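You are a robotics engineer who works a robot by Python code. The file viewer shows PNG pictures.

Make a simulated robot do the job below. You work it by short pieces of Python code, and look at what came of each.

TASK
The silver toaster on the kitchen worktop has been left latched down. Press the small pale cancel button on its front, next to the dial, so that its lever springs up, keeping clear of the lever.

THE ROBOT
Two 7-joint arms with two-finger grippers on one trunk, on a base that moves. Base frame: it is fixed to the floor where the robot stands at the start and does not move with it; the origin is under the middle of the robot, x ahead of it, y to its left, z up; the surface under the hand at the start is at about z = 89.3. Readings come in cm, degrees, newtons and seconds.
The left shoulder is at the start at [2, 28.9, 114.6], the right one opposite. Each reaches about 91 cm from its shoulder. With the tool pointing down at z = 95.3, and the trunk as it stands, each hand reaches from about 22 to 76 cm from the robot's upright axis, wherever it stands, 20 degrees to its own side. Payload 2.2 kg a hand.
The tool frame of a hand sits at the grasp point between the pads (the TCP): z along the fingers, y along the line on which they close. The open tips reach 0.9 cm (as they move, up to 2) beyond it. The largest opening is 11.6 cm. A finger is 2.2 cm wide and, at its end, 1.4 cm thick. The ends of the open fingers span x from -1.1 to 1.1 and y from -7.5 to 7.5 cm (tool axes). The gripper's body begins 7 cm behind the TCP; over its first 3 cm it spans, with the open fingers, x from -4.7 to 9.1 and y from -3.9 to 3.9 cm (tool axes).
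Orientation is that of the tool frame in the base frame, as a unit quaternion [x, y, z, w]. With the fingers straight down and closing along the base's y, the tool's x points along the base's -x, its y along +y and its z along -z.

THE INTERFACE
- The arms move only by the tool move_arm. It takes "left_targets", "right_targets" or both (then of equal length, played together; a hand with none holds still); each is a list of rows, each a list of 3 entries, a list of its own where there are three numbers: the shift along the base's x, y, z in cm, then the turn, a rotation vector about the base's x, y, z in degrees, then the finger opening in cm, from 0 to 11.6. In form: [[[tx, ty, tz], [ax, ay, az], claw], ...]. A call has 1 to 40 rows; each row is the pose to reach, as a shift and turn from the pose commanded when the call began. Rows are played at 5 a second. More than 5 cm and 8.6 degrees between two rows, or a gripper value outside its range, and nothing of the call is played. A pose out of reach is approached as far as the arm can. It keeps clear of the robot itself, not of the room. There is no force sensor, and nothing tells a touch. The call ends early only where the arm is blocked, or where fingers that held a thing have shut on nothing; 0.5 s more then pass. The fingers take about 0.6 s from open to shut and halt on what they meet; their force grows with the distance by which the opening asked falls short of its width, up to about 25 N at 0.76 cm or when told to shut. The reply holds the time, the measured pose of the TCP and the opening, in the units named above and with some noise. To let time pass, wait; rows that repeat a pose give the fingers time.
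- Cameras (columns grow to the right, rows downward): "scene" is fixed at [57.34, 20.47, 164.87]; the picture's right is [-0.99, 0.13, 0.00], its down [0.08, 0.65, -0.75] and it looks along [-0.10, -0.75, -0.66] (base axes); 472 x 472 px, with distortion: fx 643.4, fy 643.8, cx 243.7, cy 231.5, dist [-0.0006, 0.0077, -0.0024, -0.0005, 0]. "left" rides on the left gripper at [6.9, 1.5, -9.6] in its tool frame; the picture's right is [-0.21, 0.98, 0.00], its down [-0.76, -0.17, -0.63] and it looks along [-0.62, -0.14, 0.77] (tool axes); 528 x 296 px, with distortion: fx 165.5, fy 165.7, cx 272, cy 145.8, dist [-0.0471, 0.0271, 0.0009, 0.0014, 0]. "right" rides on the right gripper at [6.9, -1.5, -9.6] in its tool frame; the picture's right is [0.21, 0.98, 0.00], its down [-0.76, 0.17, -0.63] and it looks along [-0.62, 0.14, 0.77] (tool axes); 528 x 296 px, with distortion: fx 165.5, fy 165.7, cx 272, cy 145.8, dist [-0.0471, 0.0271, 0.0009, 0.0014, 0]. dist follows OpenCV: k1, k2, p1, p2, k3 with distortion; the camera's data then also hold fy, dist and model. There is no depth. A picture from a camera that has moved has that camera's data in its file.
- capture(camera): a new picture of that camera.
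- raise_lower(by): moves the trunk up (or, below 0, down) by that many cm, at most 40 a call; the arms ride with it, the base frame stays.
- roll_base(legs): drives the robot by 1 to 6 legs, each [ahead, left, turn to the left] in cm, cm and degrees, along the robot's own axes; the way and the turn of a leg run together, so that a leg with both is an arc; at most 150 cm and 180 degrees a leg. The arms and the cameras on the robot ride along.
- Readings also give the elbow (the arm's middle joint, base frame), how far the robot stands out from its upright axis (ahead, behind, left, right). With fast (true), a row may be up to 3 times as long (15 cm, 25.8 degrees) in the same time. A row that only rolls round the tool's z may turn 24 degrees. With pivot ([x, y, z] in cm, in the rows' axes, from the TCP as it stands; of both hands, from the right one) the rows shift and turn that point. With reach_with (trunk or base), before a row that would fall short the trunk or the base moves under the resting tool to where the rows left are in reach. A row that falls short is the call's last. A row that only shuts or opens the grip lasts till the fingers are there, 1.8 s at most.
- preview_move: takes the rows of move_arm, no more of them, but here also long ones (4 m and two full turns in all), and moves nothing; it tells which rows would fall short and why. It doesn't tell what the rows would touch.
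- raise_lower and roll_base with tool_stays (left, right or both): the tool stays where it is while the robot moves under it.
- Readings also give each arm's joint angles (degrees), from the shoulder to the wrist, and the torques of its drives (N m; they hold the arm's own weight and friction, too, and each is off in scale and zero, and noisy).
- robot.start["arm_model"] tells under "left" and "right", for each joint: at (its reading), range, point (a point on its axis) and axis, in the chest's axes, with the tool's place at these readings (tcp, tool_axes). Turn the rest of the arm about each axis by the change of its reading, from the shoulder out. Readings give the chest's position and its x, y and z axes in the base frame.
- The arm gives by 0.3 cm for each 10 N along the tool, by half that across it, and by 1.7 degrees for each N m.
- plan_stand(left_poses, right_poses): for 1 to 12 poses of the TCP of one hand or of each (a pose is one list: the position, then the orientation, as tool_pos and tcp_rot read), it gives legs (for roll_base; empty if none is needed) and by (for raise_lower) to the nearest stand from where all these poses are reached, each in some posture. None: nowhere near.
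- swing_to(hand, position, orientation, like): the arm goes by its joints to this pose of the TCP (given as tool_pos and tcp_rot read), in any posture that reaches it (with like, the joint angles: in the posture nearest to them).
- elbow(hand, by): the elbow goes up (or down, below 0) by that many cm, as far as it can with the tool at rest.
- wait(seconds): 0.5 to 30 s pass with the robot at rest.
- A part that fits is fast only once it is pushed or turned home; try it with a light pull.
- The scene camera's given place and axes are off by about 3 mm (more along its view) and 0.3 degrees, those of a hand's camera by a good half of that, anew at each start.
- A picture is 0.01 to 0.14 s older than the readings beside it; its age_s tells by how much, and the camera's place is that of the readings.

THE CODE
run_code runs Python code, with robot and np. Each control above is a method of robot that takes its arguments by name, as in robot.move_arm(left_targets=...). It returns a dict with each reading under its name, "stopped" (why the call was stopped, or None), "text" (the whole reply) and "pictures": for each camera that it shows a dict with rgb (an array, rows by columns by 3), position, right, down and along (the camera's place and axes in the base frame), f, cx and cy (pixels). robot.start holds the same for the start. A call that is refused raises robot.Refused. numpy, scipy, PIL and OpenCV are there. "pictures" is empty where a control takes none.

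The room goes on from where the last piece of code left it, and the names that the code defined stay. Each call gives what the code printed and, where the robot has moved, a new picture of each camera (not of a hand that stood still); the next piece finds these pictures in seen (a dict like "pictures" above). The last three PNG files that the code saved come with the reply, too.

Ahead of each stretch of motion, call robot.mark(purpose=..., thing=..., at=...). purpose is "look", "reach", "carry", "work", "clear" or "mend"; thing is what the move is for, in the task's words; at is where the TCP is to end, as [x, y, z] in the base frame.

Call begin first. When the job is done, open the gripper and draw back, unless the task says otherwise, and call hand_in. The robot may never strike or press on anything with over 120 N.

Request:
begin()

```text
The code runs in /workdir/runs/start0.
t: 0.0
left_tool_pos: [47.26, -4.5, 112.06]
left_tcp_rot: [0.0, 1.0, 0.001, -0.001]
left_opening: 11.46
left_joint angles: [142.8, -10.1, 45.8, 77.1, -21.0, -70.4, 50.5]
left_joint torques: [18.36, 8.77, 3.61, -7.54, -0.1, -0.07, 0.01]
left_elbow: [25.11, 20.05, 141.57]
right_tool_pos: [32.32, -44.12, 116.91]
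right_tcp_rot: [0.0, 1.0, 0.001, 0.0]
right_opening: 11.44
right_joint angles: [170.0, -16.6, -41.3, 119.3, 21.0, -65.4, -49.5]
right_joint torques: [10.45, 0.83, -2.39, -7.09, -0.2, 0.04, -0.06]
right_elbow: [10.36, -20.46, 149.04]
trunk travel left (down, up): [-28.9, 20.1]
robot x, y, heading: [0.09, -0.12, -0.1]
stands out: [52.6, 27.4, 35.3, 51.6]
chest position: [0.4, -0.14, 114.56]
chest axes: [[1.0, 0.0, -0.0032], [0.0, 1.0, 0.0018], [0.0032, -0.0018, 1.0]]
at 0 s; pictures: scene, right, left
```

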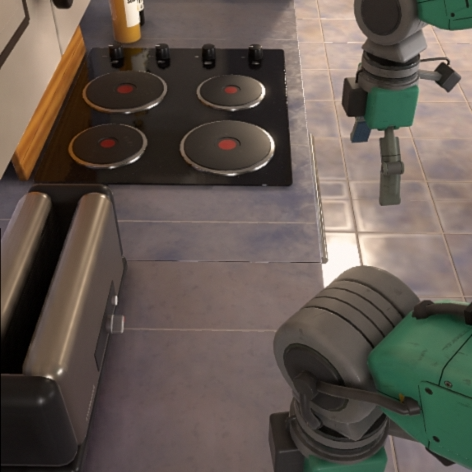

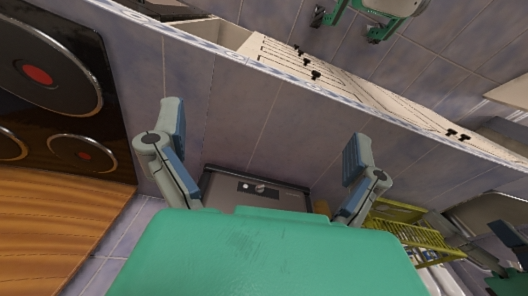

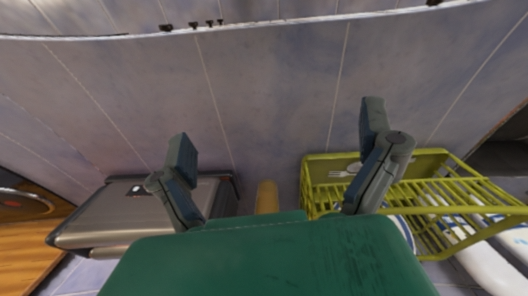

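```python
from PIL import Image
import cv2
P=robot.start['pictures']
for k,p in P.items():
    print(k,{a:(np.round(b,3).tolist() if not isinstance(b,str) else b) for a,b in p.items() if a!='rgb'})
    Image.fromarray(p['rgb']).resize((p['rgb'].shape[1]*3,p['rgb'].shape[0]*3),Image.LANCZOS).save(f'{k}0.png')
print(robot.start['arm_model'])
print([k for k in robot.start])
```

```text
scene {'position': [57.34, 20.47, 164.87], 'right': [-0.992, 0.129, 0.0], 'down': [0.085, 0.652, -0.753], 'along': [-0.097, -0.747, -0.658], 'f': 643.4, 'cx': 243.7, 'cy': 231.5, 'fy': 643.8, 'dist': [-0.001, 0.008, -0.002, -0.0, 0.0], 'model': 'radial', 'age_s': 0.026}
right {'position': [25.47, -45.68, 126.53], 'right': [-0.214, 0.977, 0.001], 'down': [0.757, 0.166, 0.632], 'along': [0.617, 0.136, -0.775], 'f': 165.5, 'cx': 272.0, 'cy': 145.8, 'fy': 165.7, 'dist': [-0.047, 0.027, 0.001, 0.001, 0.0], 'model': 'radial', 'age_s': 0.027}
left {'position': [40.15, -2.96, 121.58], 'right': [0.214, 0.977, 0.001], 'down': [0.757, -0.166, 0.632], 'along': [0.617, -0.135, -0.775], 'f': 165.5, 'cx': 272.0, 'cy': 145.8, 'fy': 165.7, 'dist': [-0.047, 0.027, 0.001, 0.001, 0.0], 'model': 'radial', 'age_s': 0.046}
{'left': {'at': [142.79, -10.14, 45.82, 77.1, -20.96, -70.39, 50.53], 'range': [[-66.0, 170.0], [-23.0, 147.0], [-147.0, 147.0], [2.0, 144.0], [-164.0, 164.0], [-115.0, 115.0], [-172.0, 172.0]], 'point': [[1.63, 21.77, 0.07], [1.63, 29.06, 0.06], [8.11, 27.15, 8.64], [24.71, 20.49, 27.05], [32.64, 12.63, 26.26], [46.36, -4.01, 18.71], [46.39, -4.02, 13.21]], 'axis': [[0.0, -1.0, 0.0018], [-0.7984, 0.0011, 0.6021], [-0.5927, 0.1747, -0.7862], [0.6465, 0.6854, -0.3351], [-0.6006, 0.7281, 0.3305], [-0.772, -0.6356, -0.0027], [-0.0055, 0.0025, 1.0]], 'slides': [False, False, False, False, False, False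, False], 'tcp': [46.48, -4.06, -2.05], 'tool_axes': [[-1.0, 0.0, -0.0055], [0.0, 1.0, -0.0025], [0.0055, -0.0025, -1.0]]}, 'right': {'at': [170.04, -16.59, -41.34, 119.34, 21.02, -65.45, -49.48], 'range': [[-66.0, 170.0], [-23.0, 147.0], [-147.0, 147.0], [2.0, 144.0], [-164.0, 164.0], [-115.0, 115.0], [-172.0, 172.0]], 'point': [[1.63, -21.36, 0.15], [1.63, -28.65, 0.16], [3.41, -25.52, 10.47], [9.97, -20.18, 34.71], [17.98, -27.81, 32.95], [31.53, -43.64, 23.57], [31.56, -43.65, 18.07]], 'axis': [[0.0, -1.0, 0.0018], [0.9855, -0.0003, -0.1699], [0.1628, 0.2872, 0.9439], [0.6146, 0.7189, -0.3247], [0.5931, -0.6925, -0.4106], [-0.7602, -0.6497, -0.0024], [0.0053, -0.0025, -1.0]], 'slides': [False, False, False, False, False, False, False], 'tcp': [31.64, -43.69, 2.81], 'tool_axes': [[-1.0, 0.0, -0.0053], [0.0, 1.0, -0.0025], [0.0053, -0.0025, -1.0]]}}
['stopped', 'text', 't', 'left_tool_pos', 'left_tcp_rot', 'left_opening', 'left_joint angles', 'left_joint torques', 'left_elbow', 'right_tool_pos', 'right_tcp_rot', 'right_opening', 'right_joint angles', 'right_joint torques', 'right_elbow', 'trunk travel left (down, up)', 'robot x, y, heading', 'stands out', 'chest position', 'chest axes', 'pictures', 'arm_model']
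at 0 s; pictures: scene0.png, right0.png, left0.png
```

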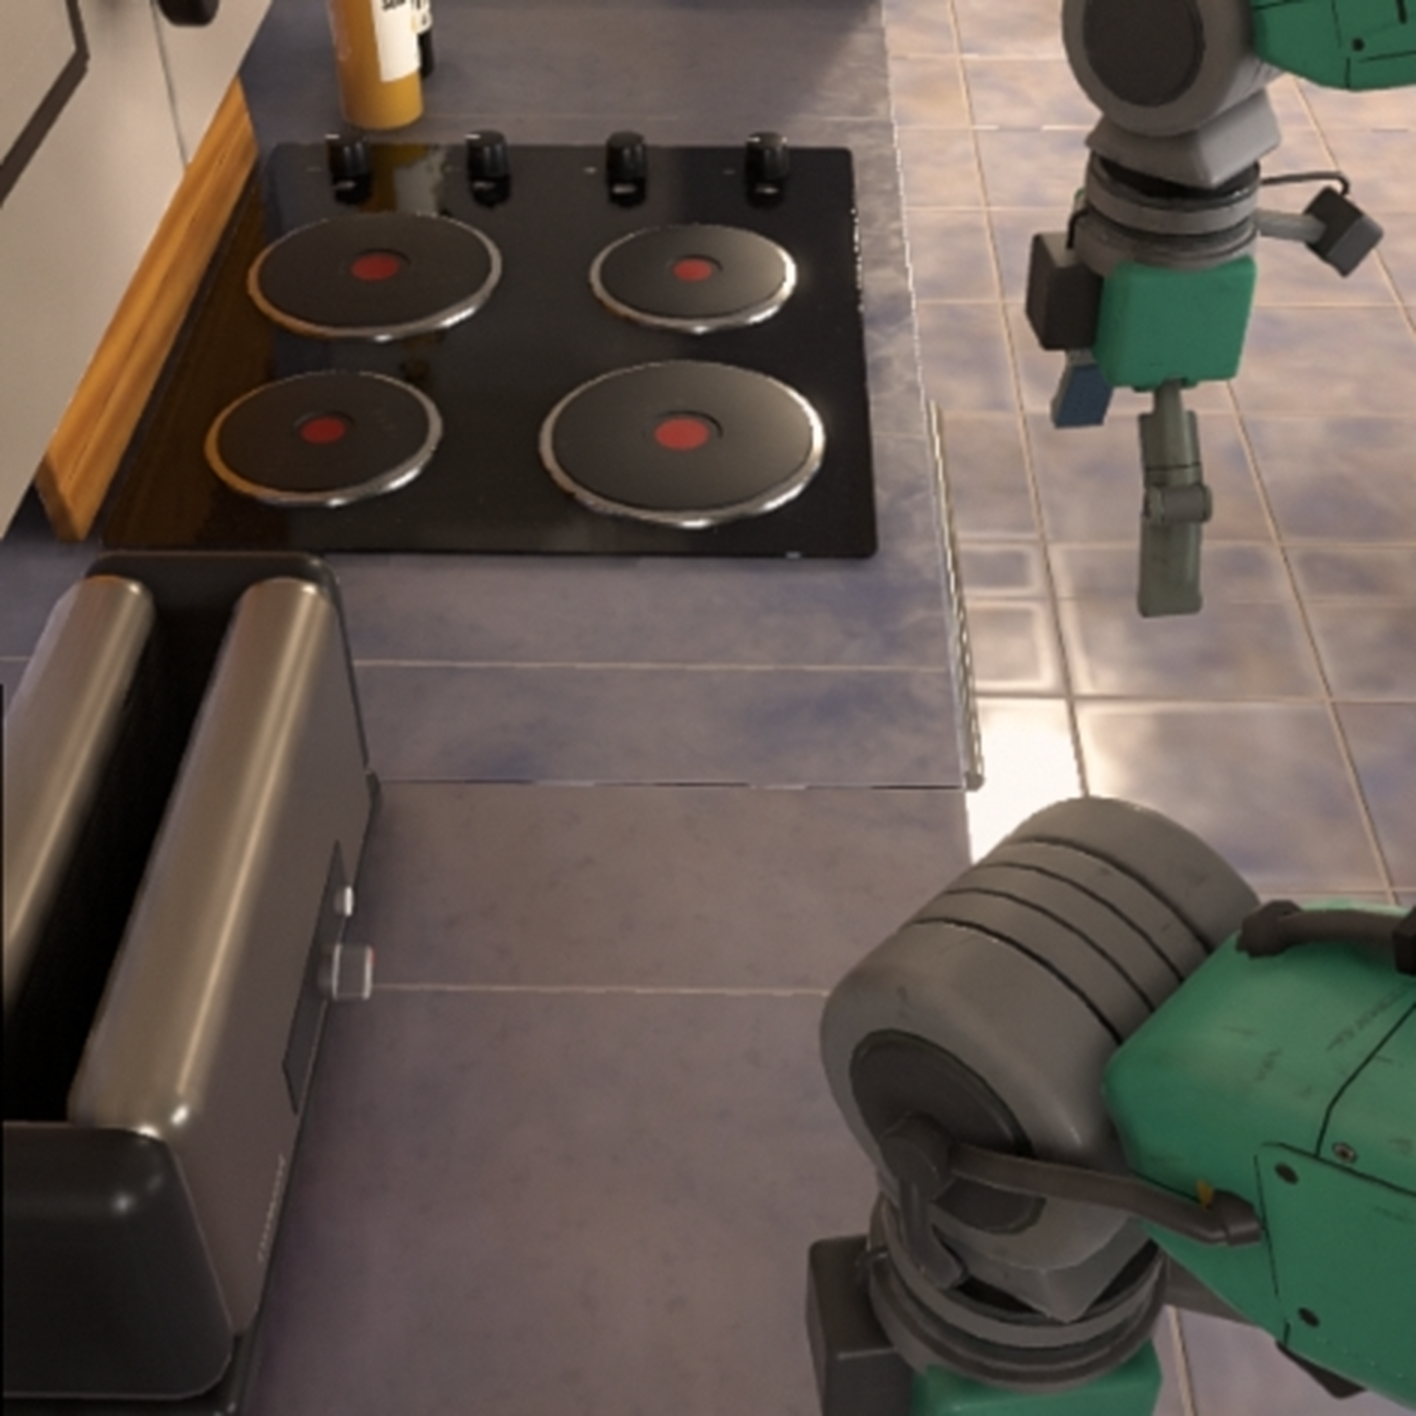

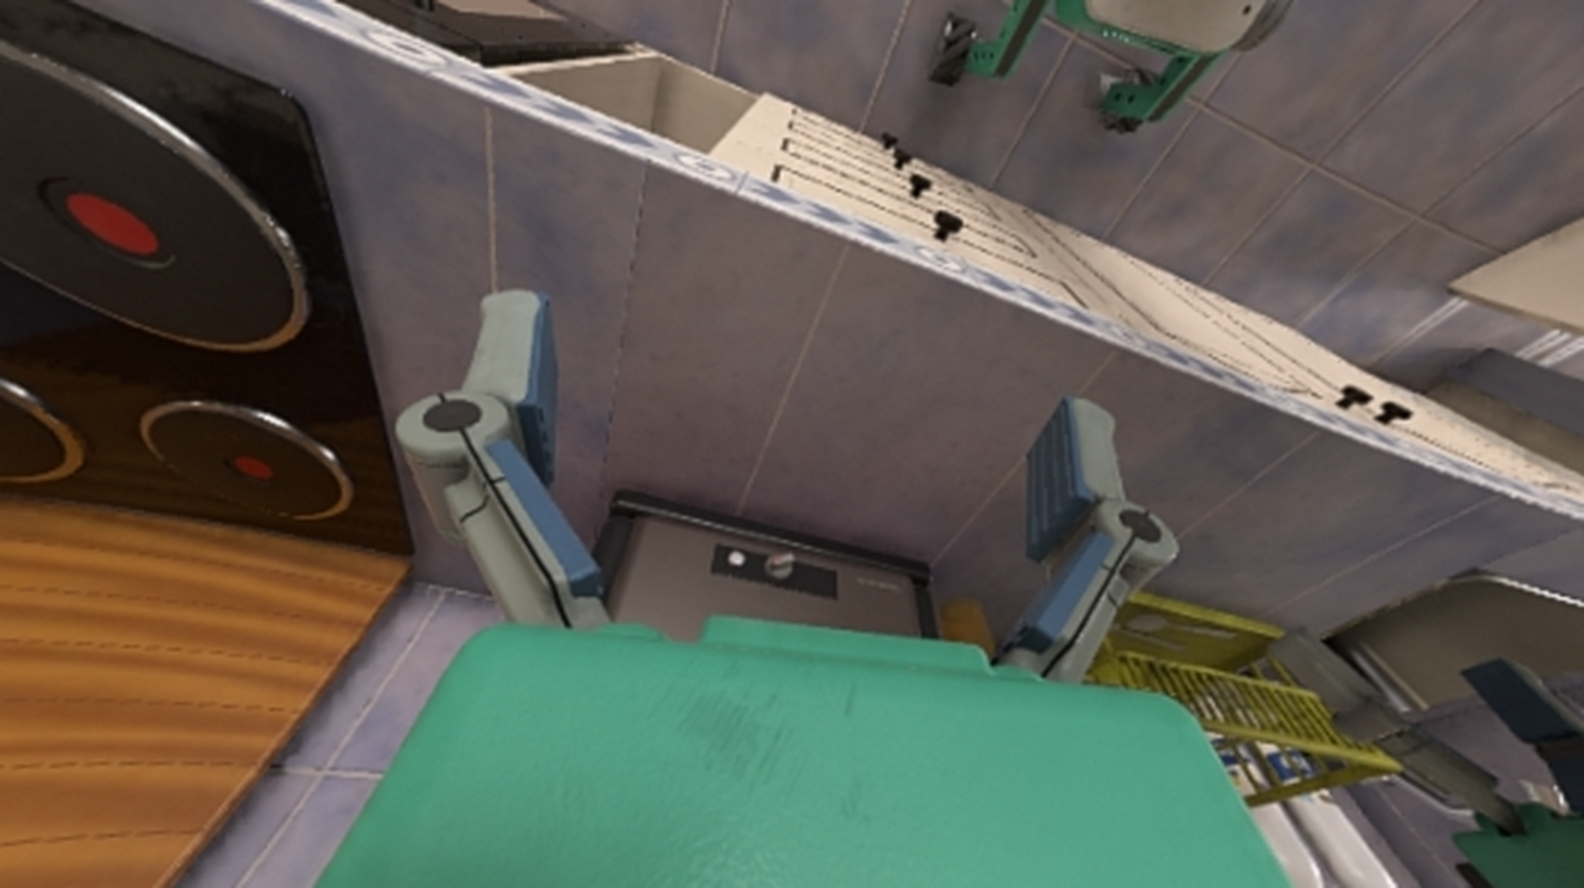

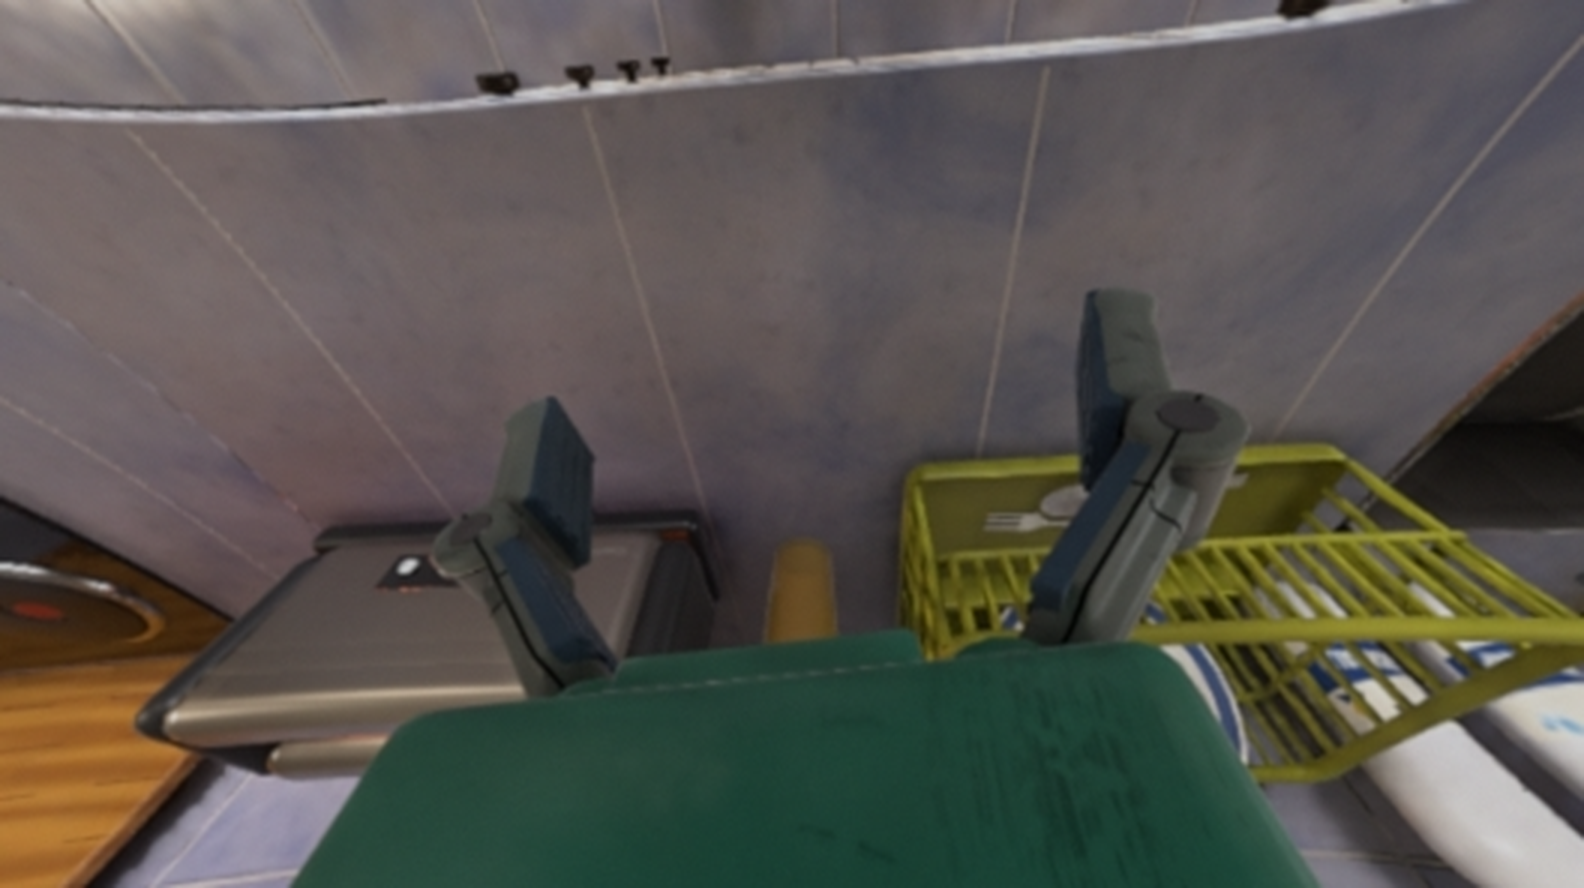

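```python
def K(p): return np.array([[p['f'],0,p['cx']],[0,p['fy'],p['cy']],[0,0,1.]])
def ray(p,uv):
    n=cv2.undistortPoints(np.array([[uv]],float),K(p),np.array(p['dist'],float))[0,0]
    d=n[0]*np.array(p['right'])+n[1]*np.array(p['down'])+np.array(p['along'])
    return np.array(p['position'],float),d/np.linalg.norm(d)
def proj(p,X):
    X=np.atleast_2d(np.array(X,float))-np.array(p['position'])
    R=np.array([p['right'],p['down'],p['along']],float)
    c=X@R.T
    return cv2.projectPoints(c,np.zeros(3),np.zeros(3),K(p),np.array(p['dist'],float))[0][:,0]
def tri(obs):
    A=np.zeros((3,3));b=np.zeros(3);rs=[ray(p,uv) for p,uv in obs]
    for o,d in rs:
        M=np.eye(3)-np.outer(d,d);A+=M;b+=M@o
    X=np.linalg.solve(A,b)
    return X,[round(float(np.linalg.norm(np.cross(X-o,d))),2) for o,d in rs]
def onz(p,uv,z):
    o,d=ray(p,uv);return o+d*(z-o[2])/d[2]
def crop(p,box,s,name):
    x0,y0,x1,y1=box
    Image.fromarray(p['rgb'][y0:y1,x0:x1]).resize(((x1-x0)*s,(y1-y0)*s),Image.BICUBIC).save(name)
crop(P['scene'],(70,250,150,400),9,'a.png')
crop(P['right'],(190,150,330,220),10,'b.png')
crop(P['left'],(90,150,260,230),9,'c.png')
```

```text
at 0 s; pictures: a.png, b.png, c.png
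```

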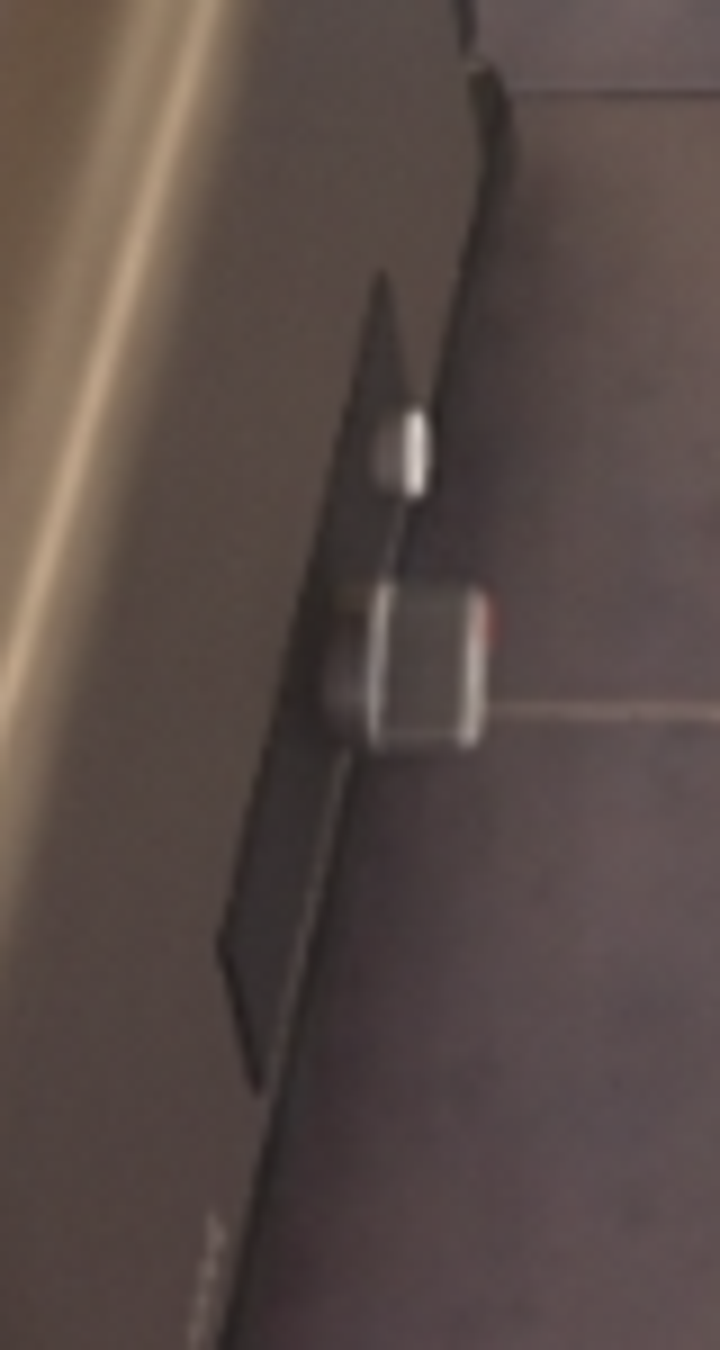

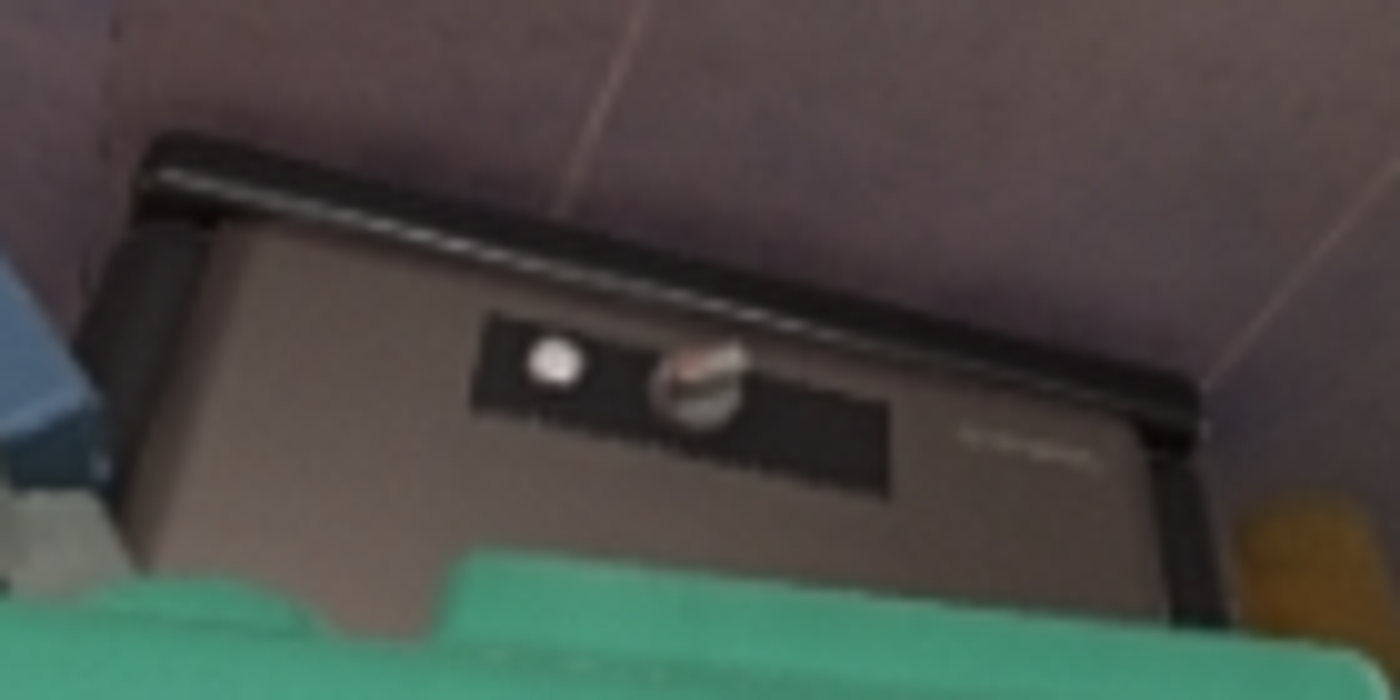

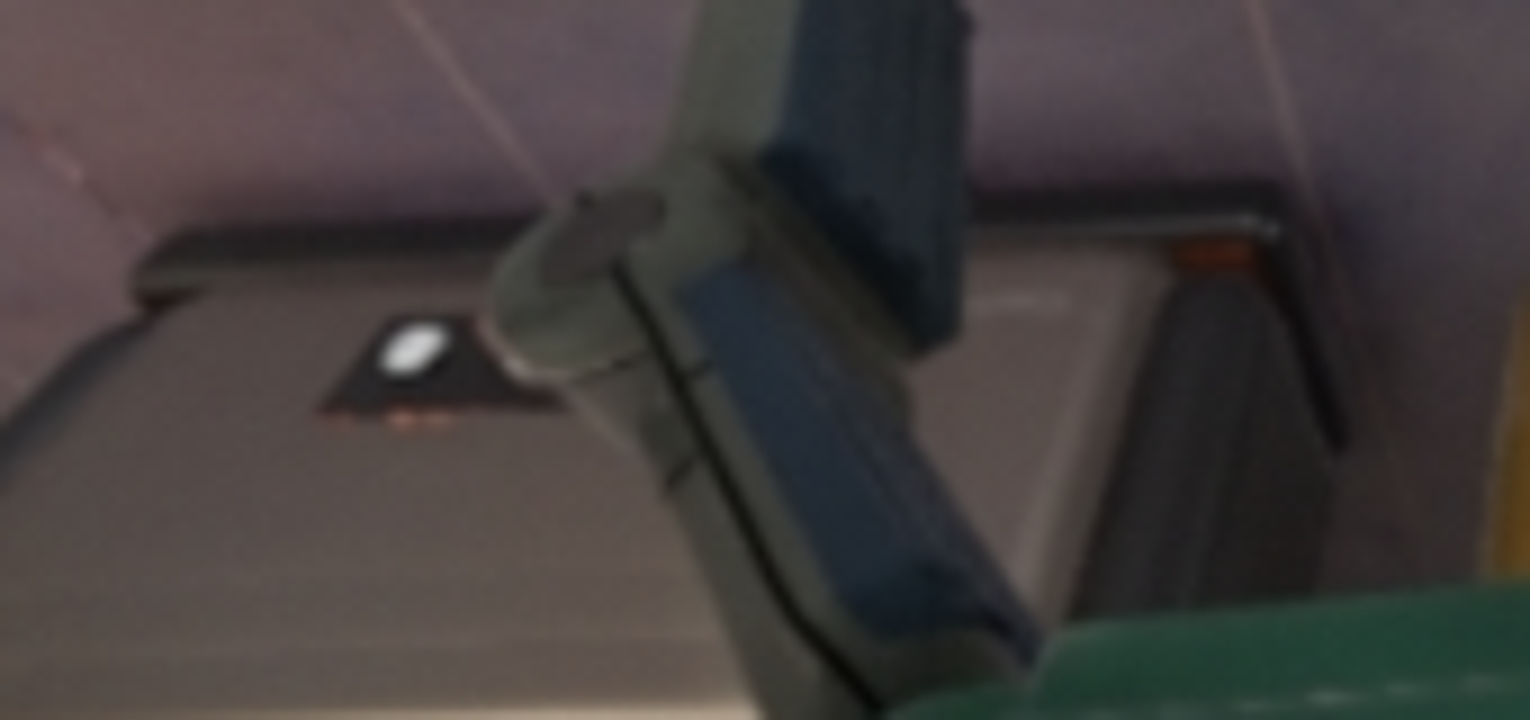

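```python
S=lambda x,y:(70+x/9-.5,250+y/9-.5)
Rr=lambda x,y:(190+x/10-.5,150+y/10-.5)
L=lambda x,y:(90+x/9-.5,150+y/9-.5)
s,r,l=P['scene'],P['right'],P['left']
print('button',tri([(s,S(417,453)),(r,Rr(555,361)),(l,L(414,348))]))
print('button sr',tri([(s,S(417,453)),(r,Rr(555,361))]))
print('button sl',tri([(s,S(417,453)),(l,L(414,348))]))
print('button rl',tri([(r,Rr(555,361)),(l,L(414,348))]))
print('panel top -y',tri([(s,S(381,265)),(r,Rr(470,410)),(l,L(316,414))]))
print('panel top +y',tri([(s,S(218,945)),(r,Rr(890,498))]))
print('panel bot +y',tri([(s,S(258,1098)),(r,Rr(888,402))]))
print('panel bot -y',tri([(l,L(392,316)),(r,Rr(490,312))]))
print('dial tip',tri([(s,S(478,665)),(r,Rr(712,360))]))
print('red',tri([(s,S(490,618)),(r,Rr(686,368))]))
print('base -y',tri([(s,S(500,110)),(r,Rr(150,160)),(l,L(150,260))]))
print('base +y',tri([(r,Rr(1198,385)),(l,L(1280,190))]))
for nm,p,uv in [('b-y r',r,Rr(165,132)),('b+y r',r,Rr(1195,378)),('b-y l',l,L(185,228)),('b+y l',l,L(1280,185))]:
    print(nm,onz(p,uv,89.3))
print('top -y',tri([(s,(310/3,590/3)),(l,(175/3,720/3))]))
for uv in [(965/3,790/3),(885/3,10/3)]: print('edge',onz(s,uv,89.3))
for uv in [(740/3,195/3),(1300/3,410/3)]: print('edge',onz(r,uv,89.3))
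```

```text
button (array([ 67.12836154, -45.1500529 ,  95.75104961]), [0.44, 0.38, 0.28])
button sr (array([ 67.33745427, -45.08335805,  95.65331027]), [0.37, 0.37])
button sl (array([ 67.57502775, -46.19387292,  95.1150736 ]), [0.13, 0.13])
button rl (array([ 66.5815784, -44.886864 ,  95.9592668]), [0.09, 0.09])
panel top -y (array([ 67.48401209, -47.43869284,  97.57199712]), [0.55, 0.4, 0.33])
panel top +y (array([ 69.75524295, -34.102722  ,  97.30927373]), [0.37, 0.37])
panel bot +y (array([ 69.70393208, -34.06437646,  93.72750367]), [0.36, 0.36])
panel bot -y (array([ 66.77855499, -47.05364924,  94.33891624]), [0.09, 0.09])
dial tip (array([ 66.29019291, -40.44964811,  95.63671308]), [0.38, 0.38])
red (array([ 66.13630632, -41.1586582 ,  96.0533428 ]), [0.26, 0.26])
base -y (array([ 66.57327479, -58.5802958 ,  90.61089726]), [0.39, 0.29, 0.3])
base +y (array([ 71.69033331, -21.5510823 ,  89.62324319]), [0.23, 0.23])
b-y r [ 66.39112363 -58.22554376  89.3       ]
b+y r [ 71.35996677 -21.67715706  89.3       ]
b-y l [ 66.29352927 -58.59557597  89.3       ]
b+y l [ 72.10851617 -21.78221502  89.3       ]
top -y (array([ 68.14647523, -56.74493857, 106.18929869]), [0.12, 0.12])
edge [ 34.14230466 -55.55394176  89.3       ]
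edge [  17.49747542 -166.32334154   89.3       ]
edge [ 34.93789188 -48.99837744  89.3       ]
edge [42.08393347  4.63990537 89.3       ]
at 0 s; pictures: none, as the robot has not moved
```

```python
from scipy.spatial.transform import Rotation as Ro
B=np.array([67.0,-45.2,95.8])
yaw=-8.4
n=np.array([np.cos(np.radians(yaw)),np.sin(np.radians(yaw)),0]); tng=np.array([-n[1],n[0],0])
R0=Ro.from_quat(robot.start['right_tcp_rot']); p0=np.array(robot.start['right_tool_pos'])
Rt=Ro.from_euler('z',yaw,degrees=True)*Ro.from_euler('y',-55,degrees=True)*Ro.from_quat([0,1,0,0])
print(Rt.as_matrix().round(3))
tip=np.array([-1.0,0,1.9])
pre=B-Rt.apply(tip)-4.5*n
rv=(Rt*R0.inv()).as_rotvec(degrees=True)
print(pre,rv)
N=12
rows=[]
for i in range(1,N+1):
    u=i/N; sm=u*u*(3-2*u)
    rows.append([((pre-p0)*sm).tolist(),(rv*sm).tolist(),float(max(0,11.4*(1-i/6)))])
pv=robot.preview_move(right_targets=rows)
print(pv['text'])
```

```text
[[-0.567  0.146  0.81 ]
 [ 0.084  0.989 -0.12 ]
 [-0.819  0.    -0.574]]
[ 60.44115874 -44.23147459  96.07064318] [ -4.13698764 -54.89121695  -7.79939166]
every row is in reach
at 0 s; pictures: scene
```

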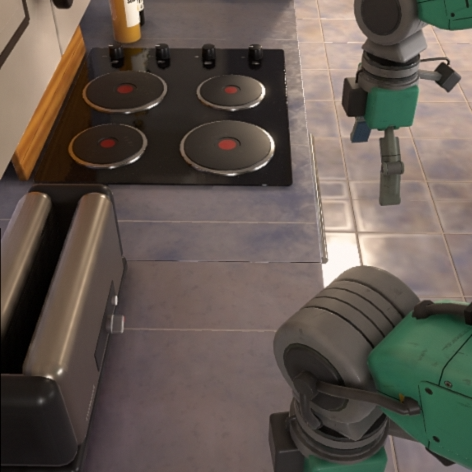

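```python
robot.mark(purpose="reach",thing="cancel button",at=pre.tolist())
m1=robot.move_arm(right_targets=rows)
print(m1['text'])
Q={k:robot.capture(camera=k)['pictures'][k] for k in ('scene','right','left')}
crop(Q['scene'],(70,200,300,380),6,'a.png')
crop(Q['right'],(0,0,528,296),3,'b.png')
crop(Q['left'],(20,100,260,260),6,'c.png')
```

```text
t: 3.5
left_tool_pos: [47.25, -4.48, 112.08]
left_tcp_rot: [0.0, 1.0, 0.001, -0.001]
left_opening: 11.46
left_joint angles: [143.1, -9.9, 45.9, 77.5, -20.9, -70.4, 50.5]
left_joint torques: [17.78, 8.2, 3.72, -7.42, -0.11, -0.11, 0.04]
left_elbow: [25.09, 20.38, 141.5]
right_tool_pos: [60.28, -43.97, 96.09]
right_tcp_rot: [0.066, 0.885, -0.037, 0.459]
right_opening: 0.0
right_joint angles: [136.8, 44.2, 13.0, 114.2, 21.0, 37.1, -58.5]
right_joint torques: [18.27, -5.59, 7.81, -3.02, -0.7, 0.69, -0.04]
right_elbow: [22.41, -53.59, 131.65]
right joints allow a turn about the tool's z of: [280.0, -210.0]
trunk travel left (down, up): [-28.9, 20.1]
robot x, y, heading: [0.09, -0.12, -0.1]
stands out: [62.8, 27.4, 35.2, 62.4]
chest position: [0.43, -0.35, 114.33]
chest axes: [[1.0, 0.0, -0.004], [0.0, 1.0, 0.0031], [0.004, -0.0031, 1.0]]
at 4 s; pictures: scene, right, a.png, b.png, c.png
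```

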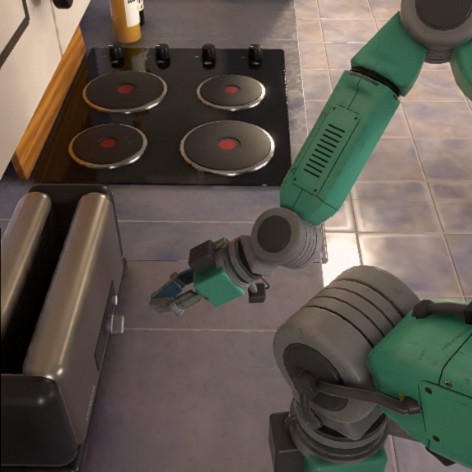

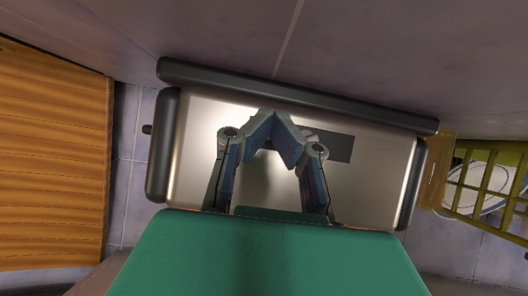

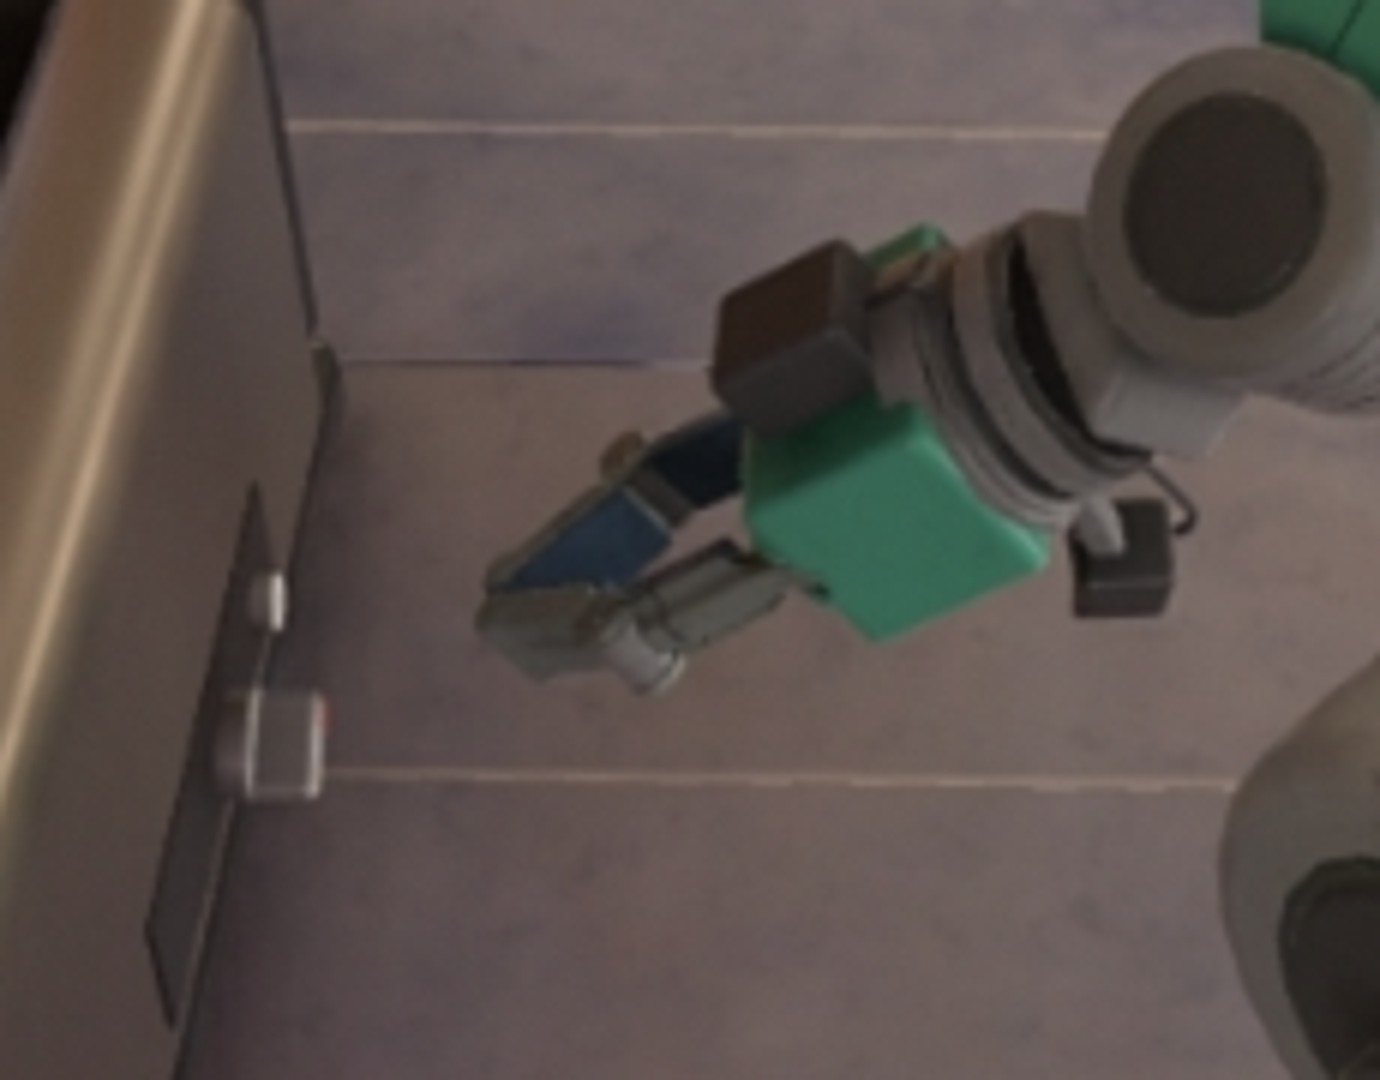

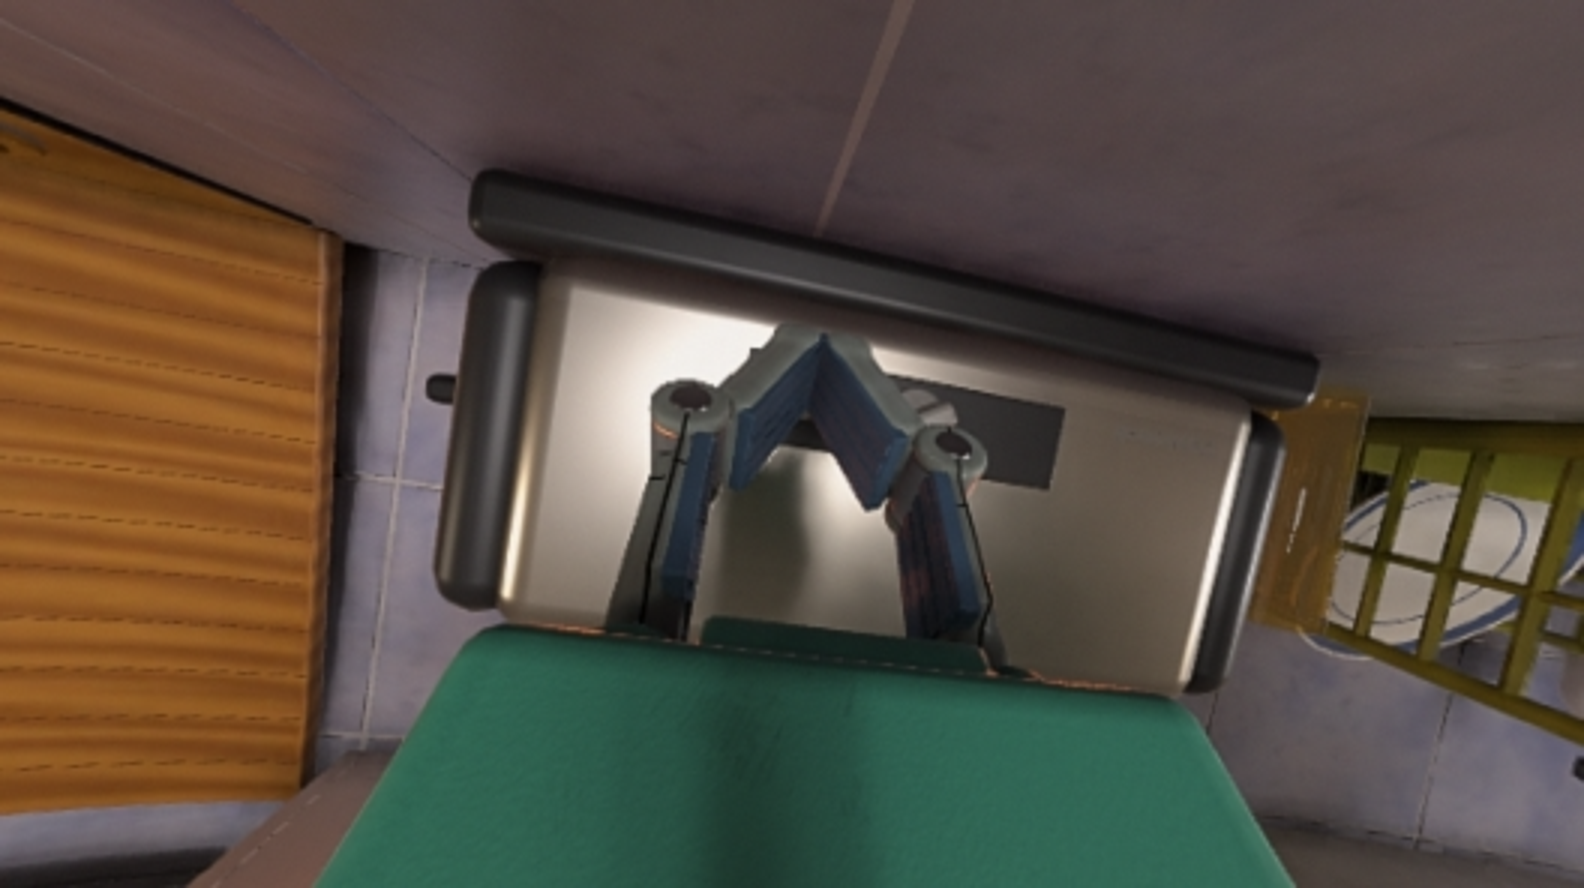

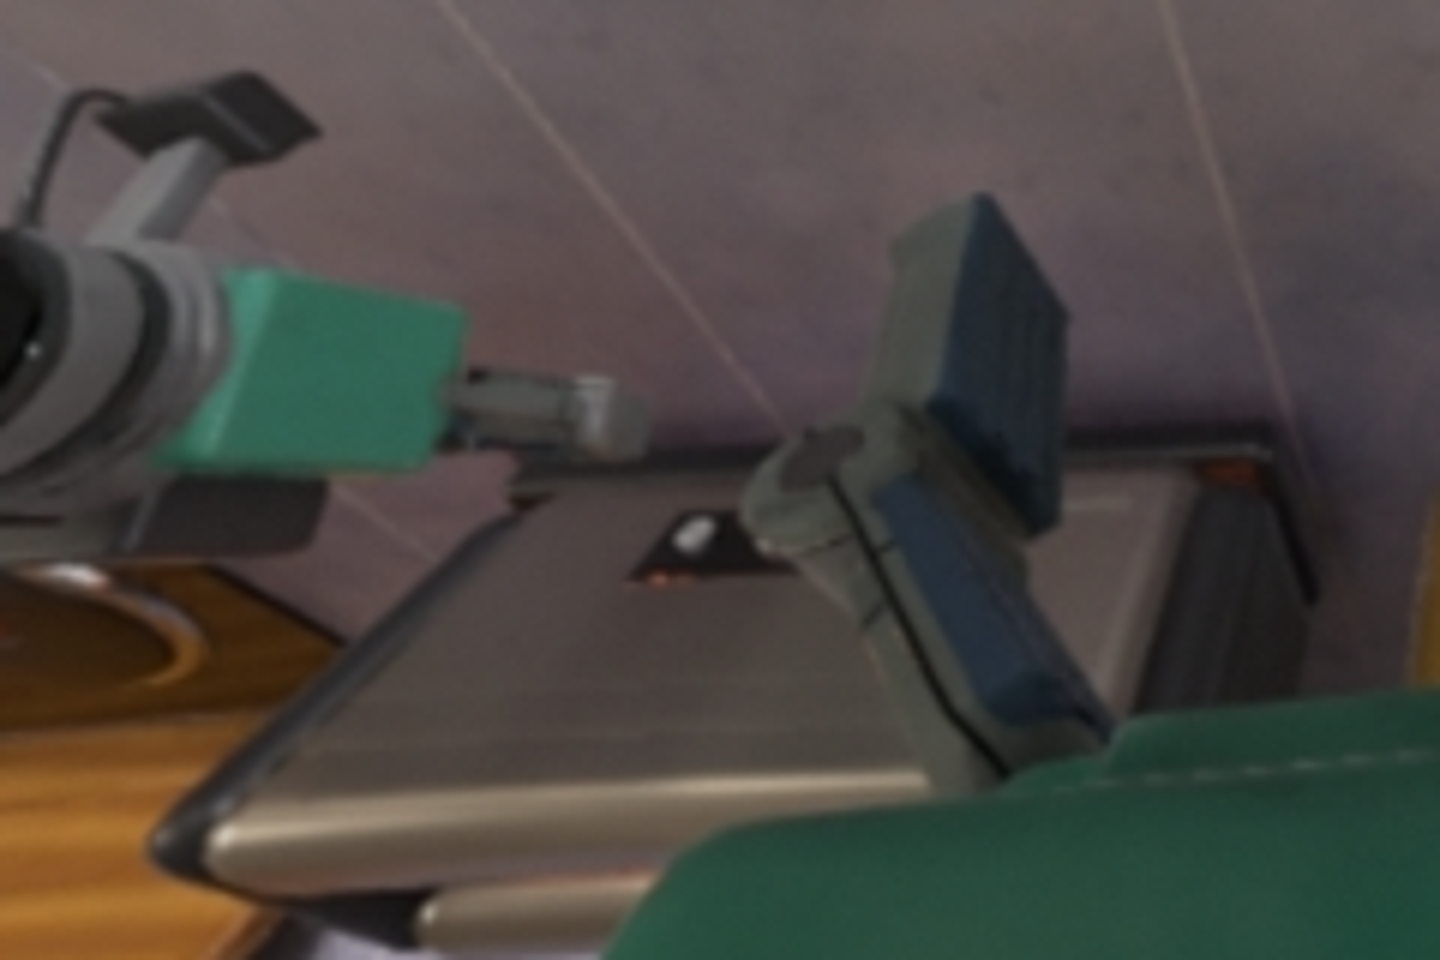

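```python
from PIL import ImageDraw
p1=np.array(m1['right_tool_pos']);R1=Ro.from_quat(m1['right_tcp_rot'])
def cropd(p,box,s,name,pts):
    x0,y0,x1,y1=box
    im=Image.fromarray(p['rgb'][y0:y1,x0:x1]).resize(((x1-x0)*s,(y1-y0)*s),Image.BICUBIC)
    d=ImageDraw.Draw(im)
    for X,c in pts:
        u,v=proj(p,X)[0];u=(u+.5-x0)*s;v=(v+.5-y0)*s
        d.ellipse([u-3,v-3,u+3,v+3],fill=c)
    im.save(name)
pts=[(B,'red')]+[(p1+R1.apply([x,0,z]),c) for x in(-1.1,1.1) for z,c in((0,'white'),(1,'yellow'),(2,'cyan'))]
cropd(Q['scene'],(90,265,200,345),12,'a.png',pts)
cropd(Q['right'],(230,90,370,180),10,'b.png',pts)
cropd(Q['left'],(90,145,170,205),14,'c.png',pts)
print(Q['right']['position'])
```

```text
[ 48.36 -43.75  95.87]
at 4 s; pictures: a.png, b.png, c.png
```

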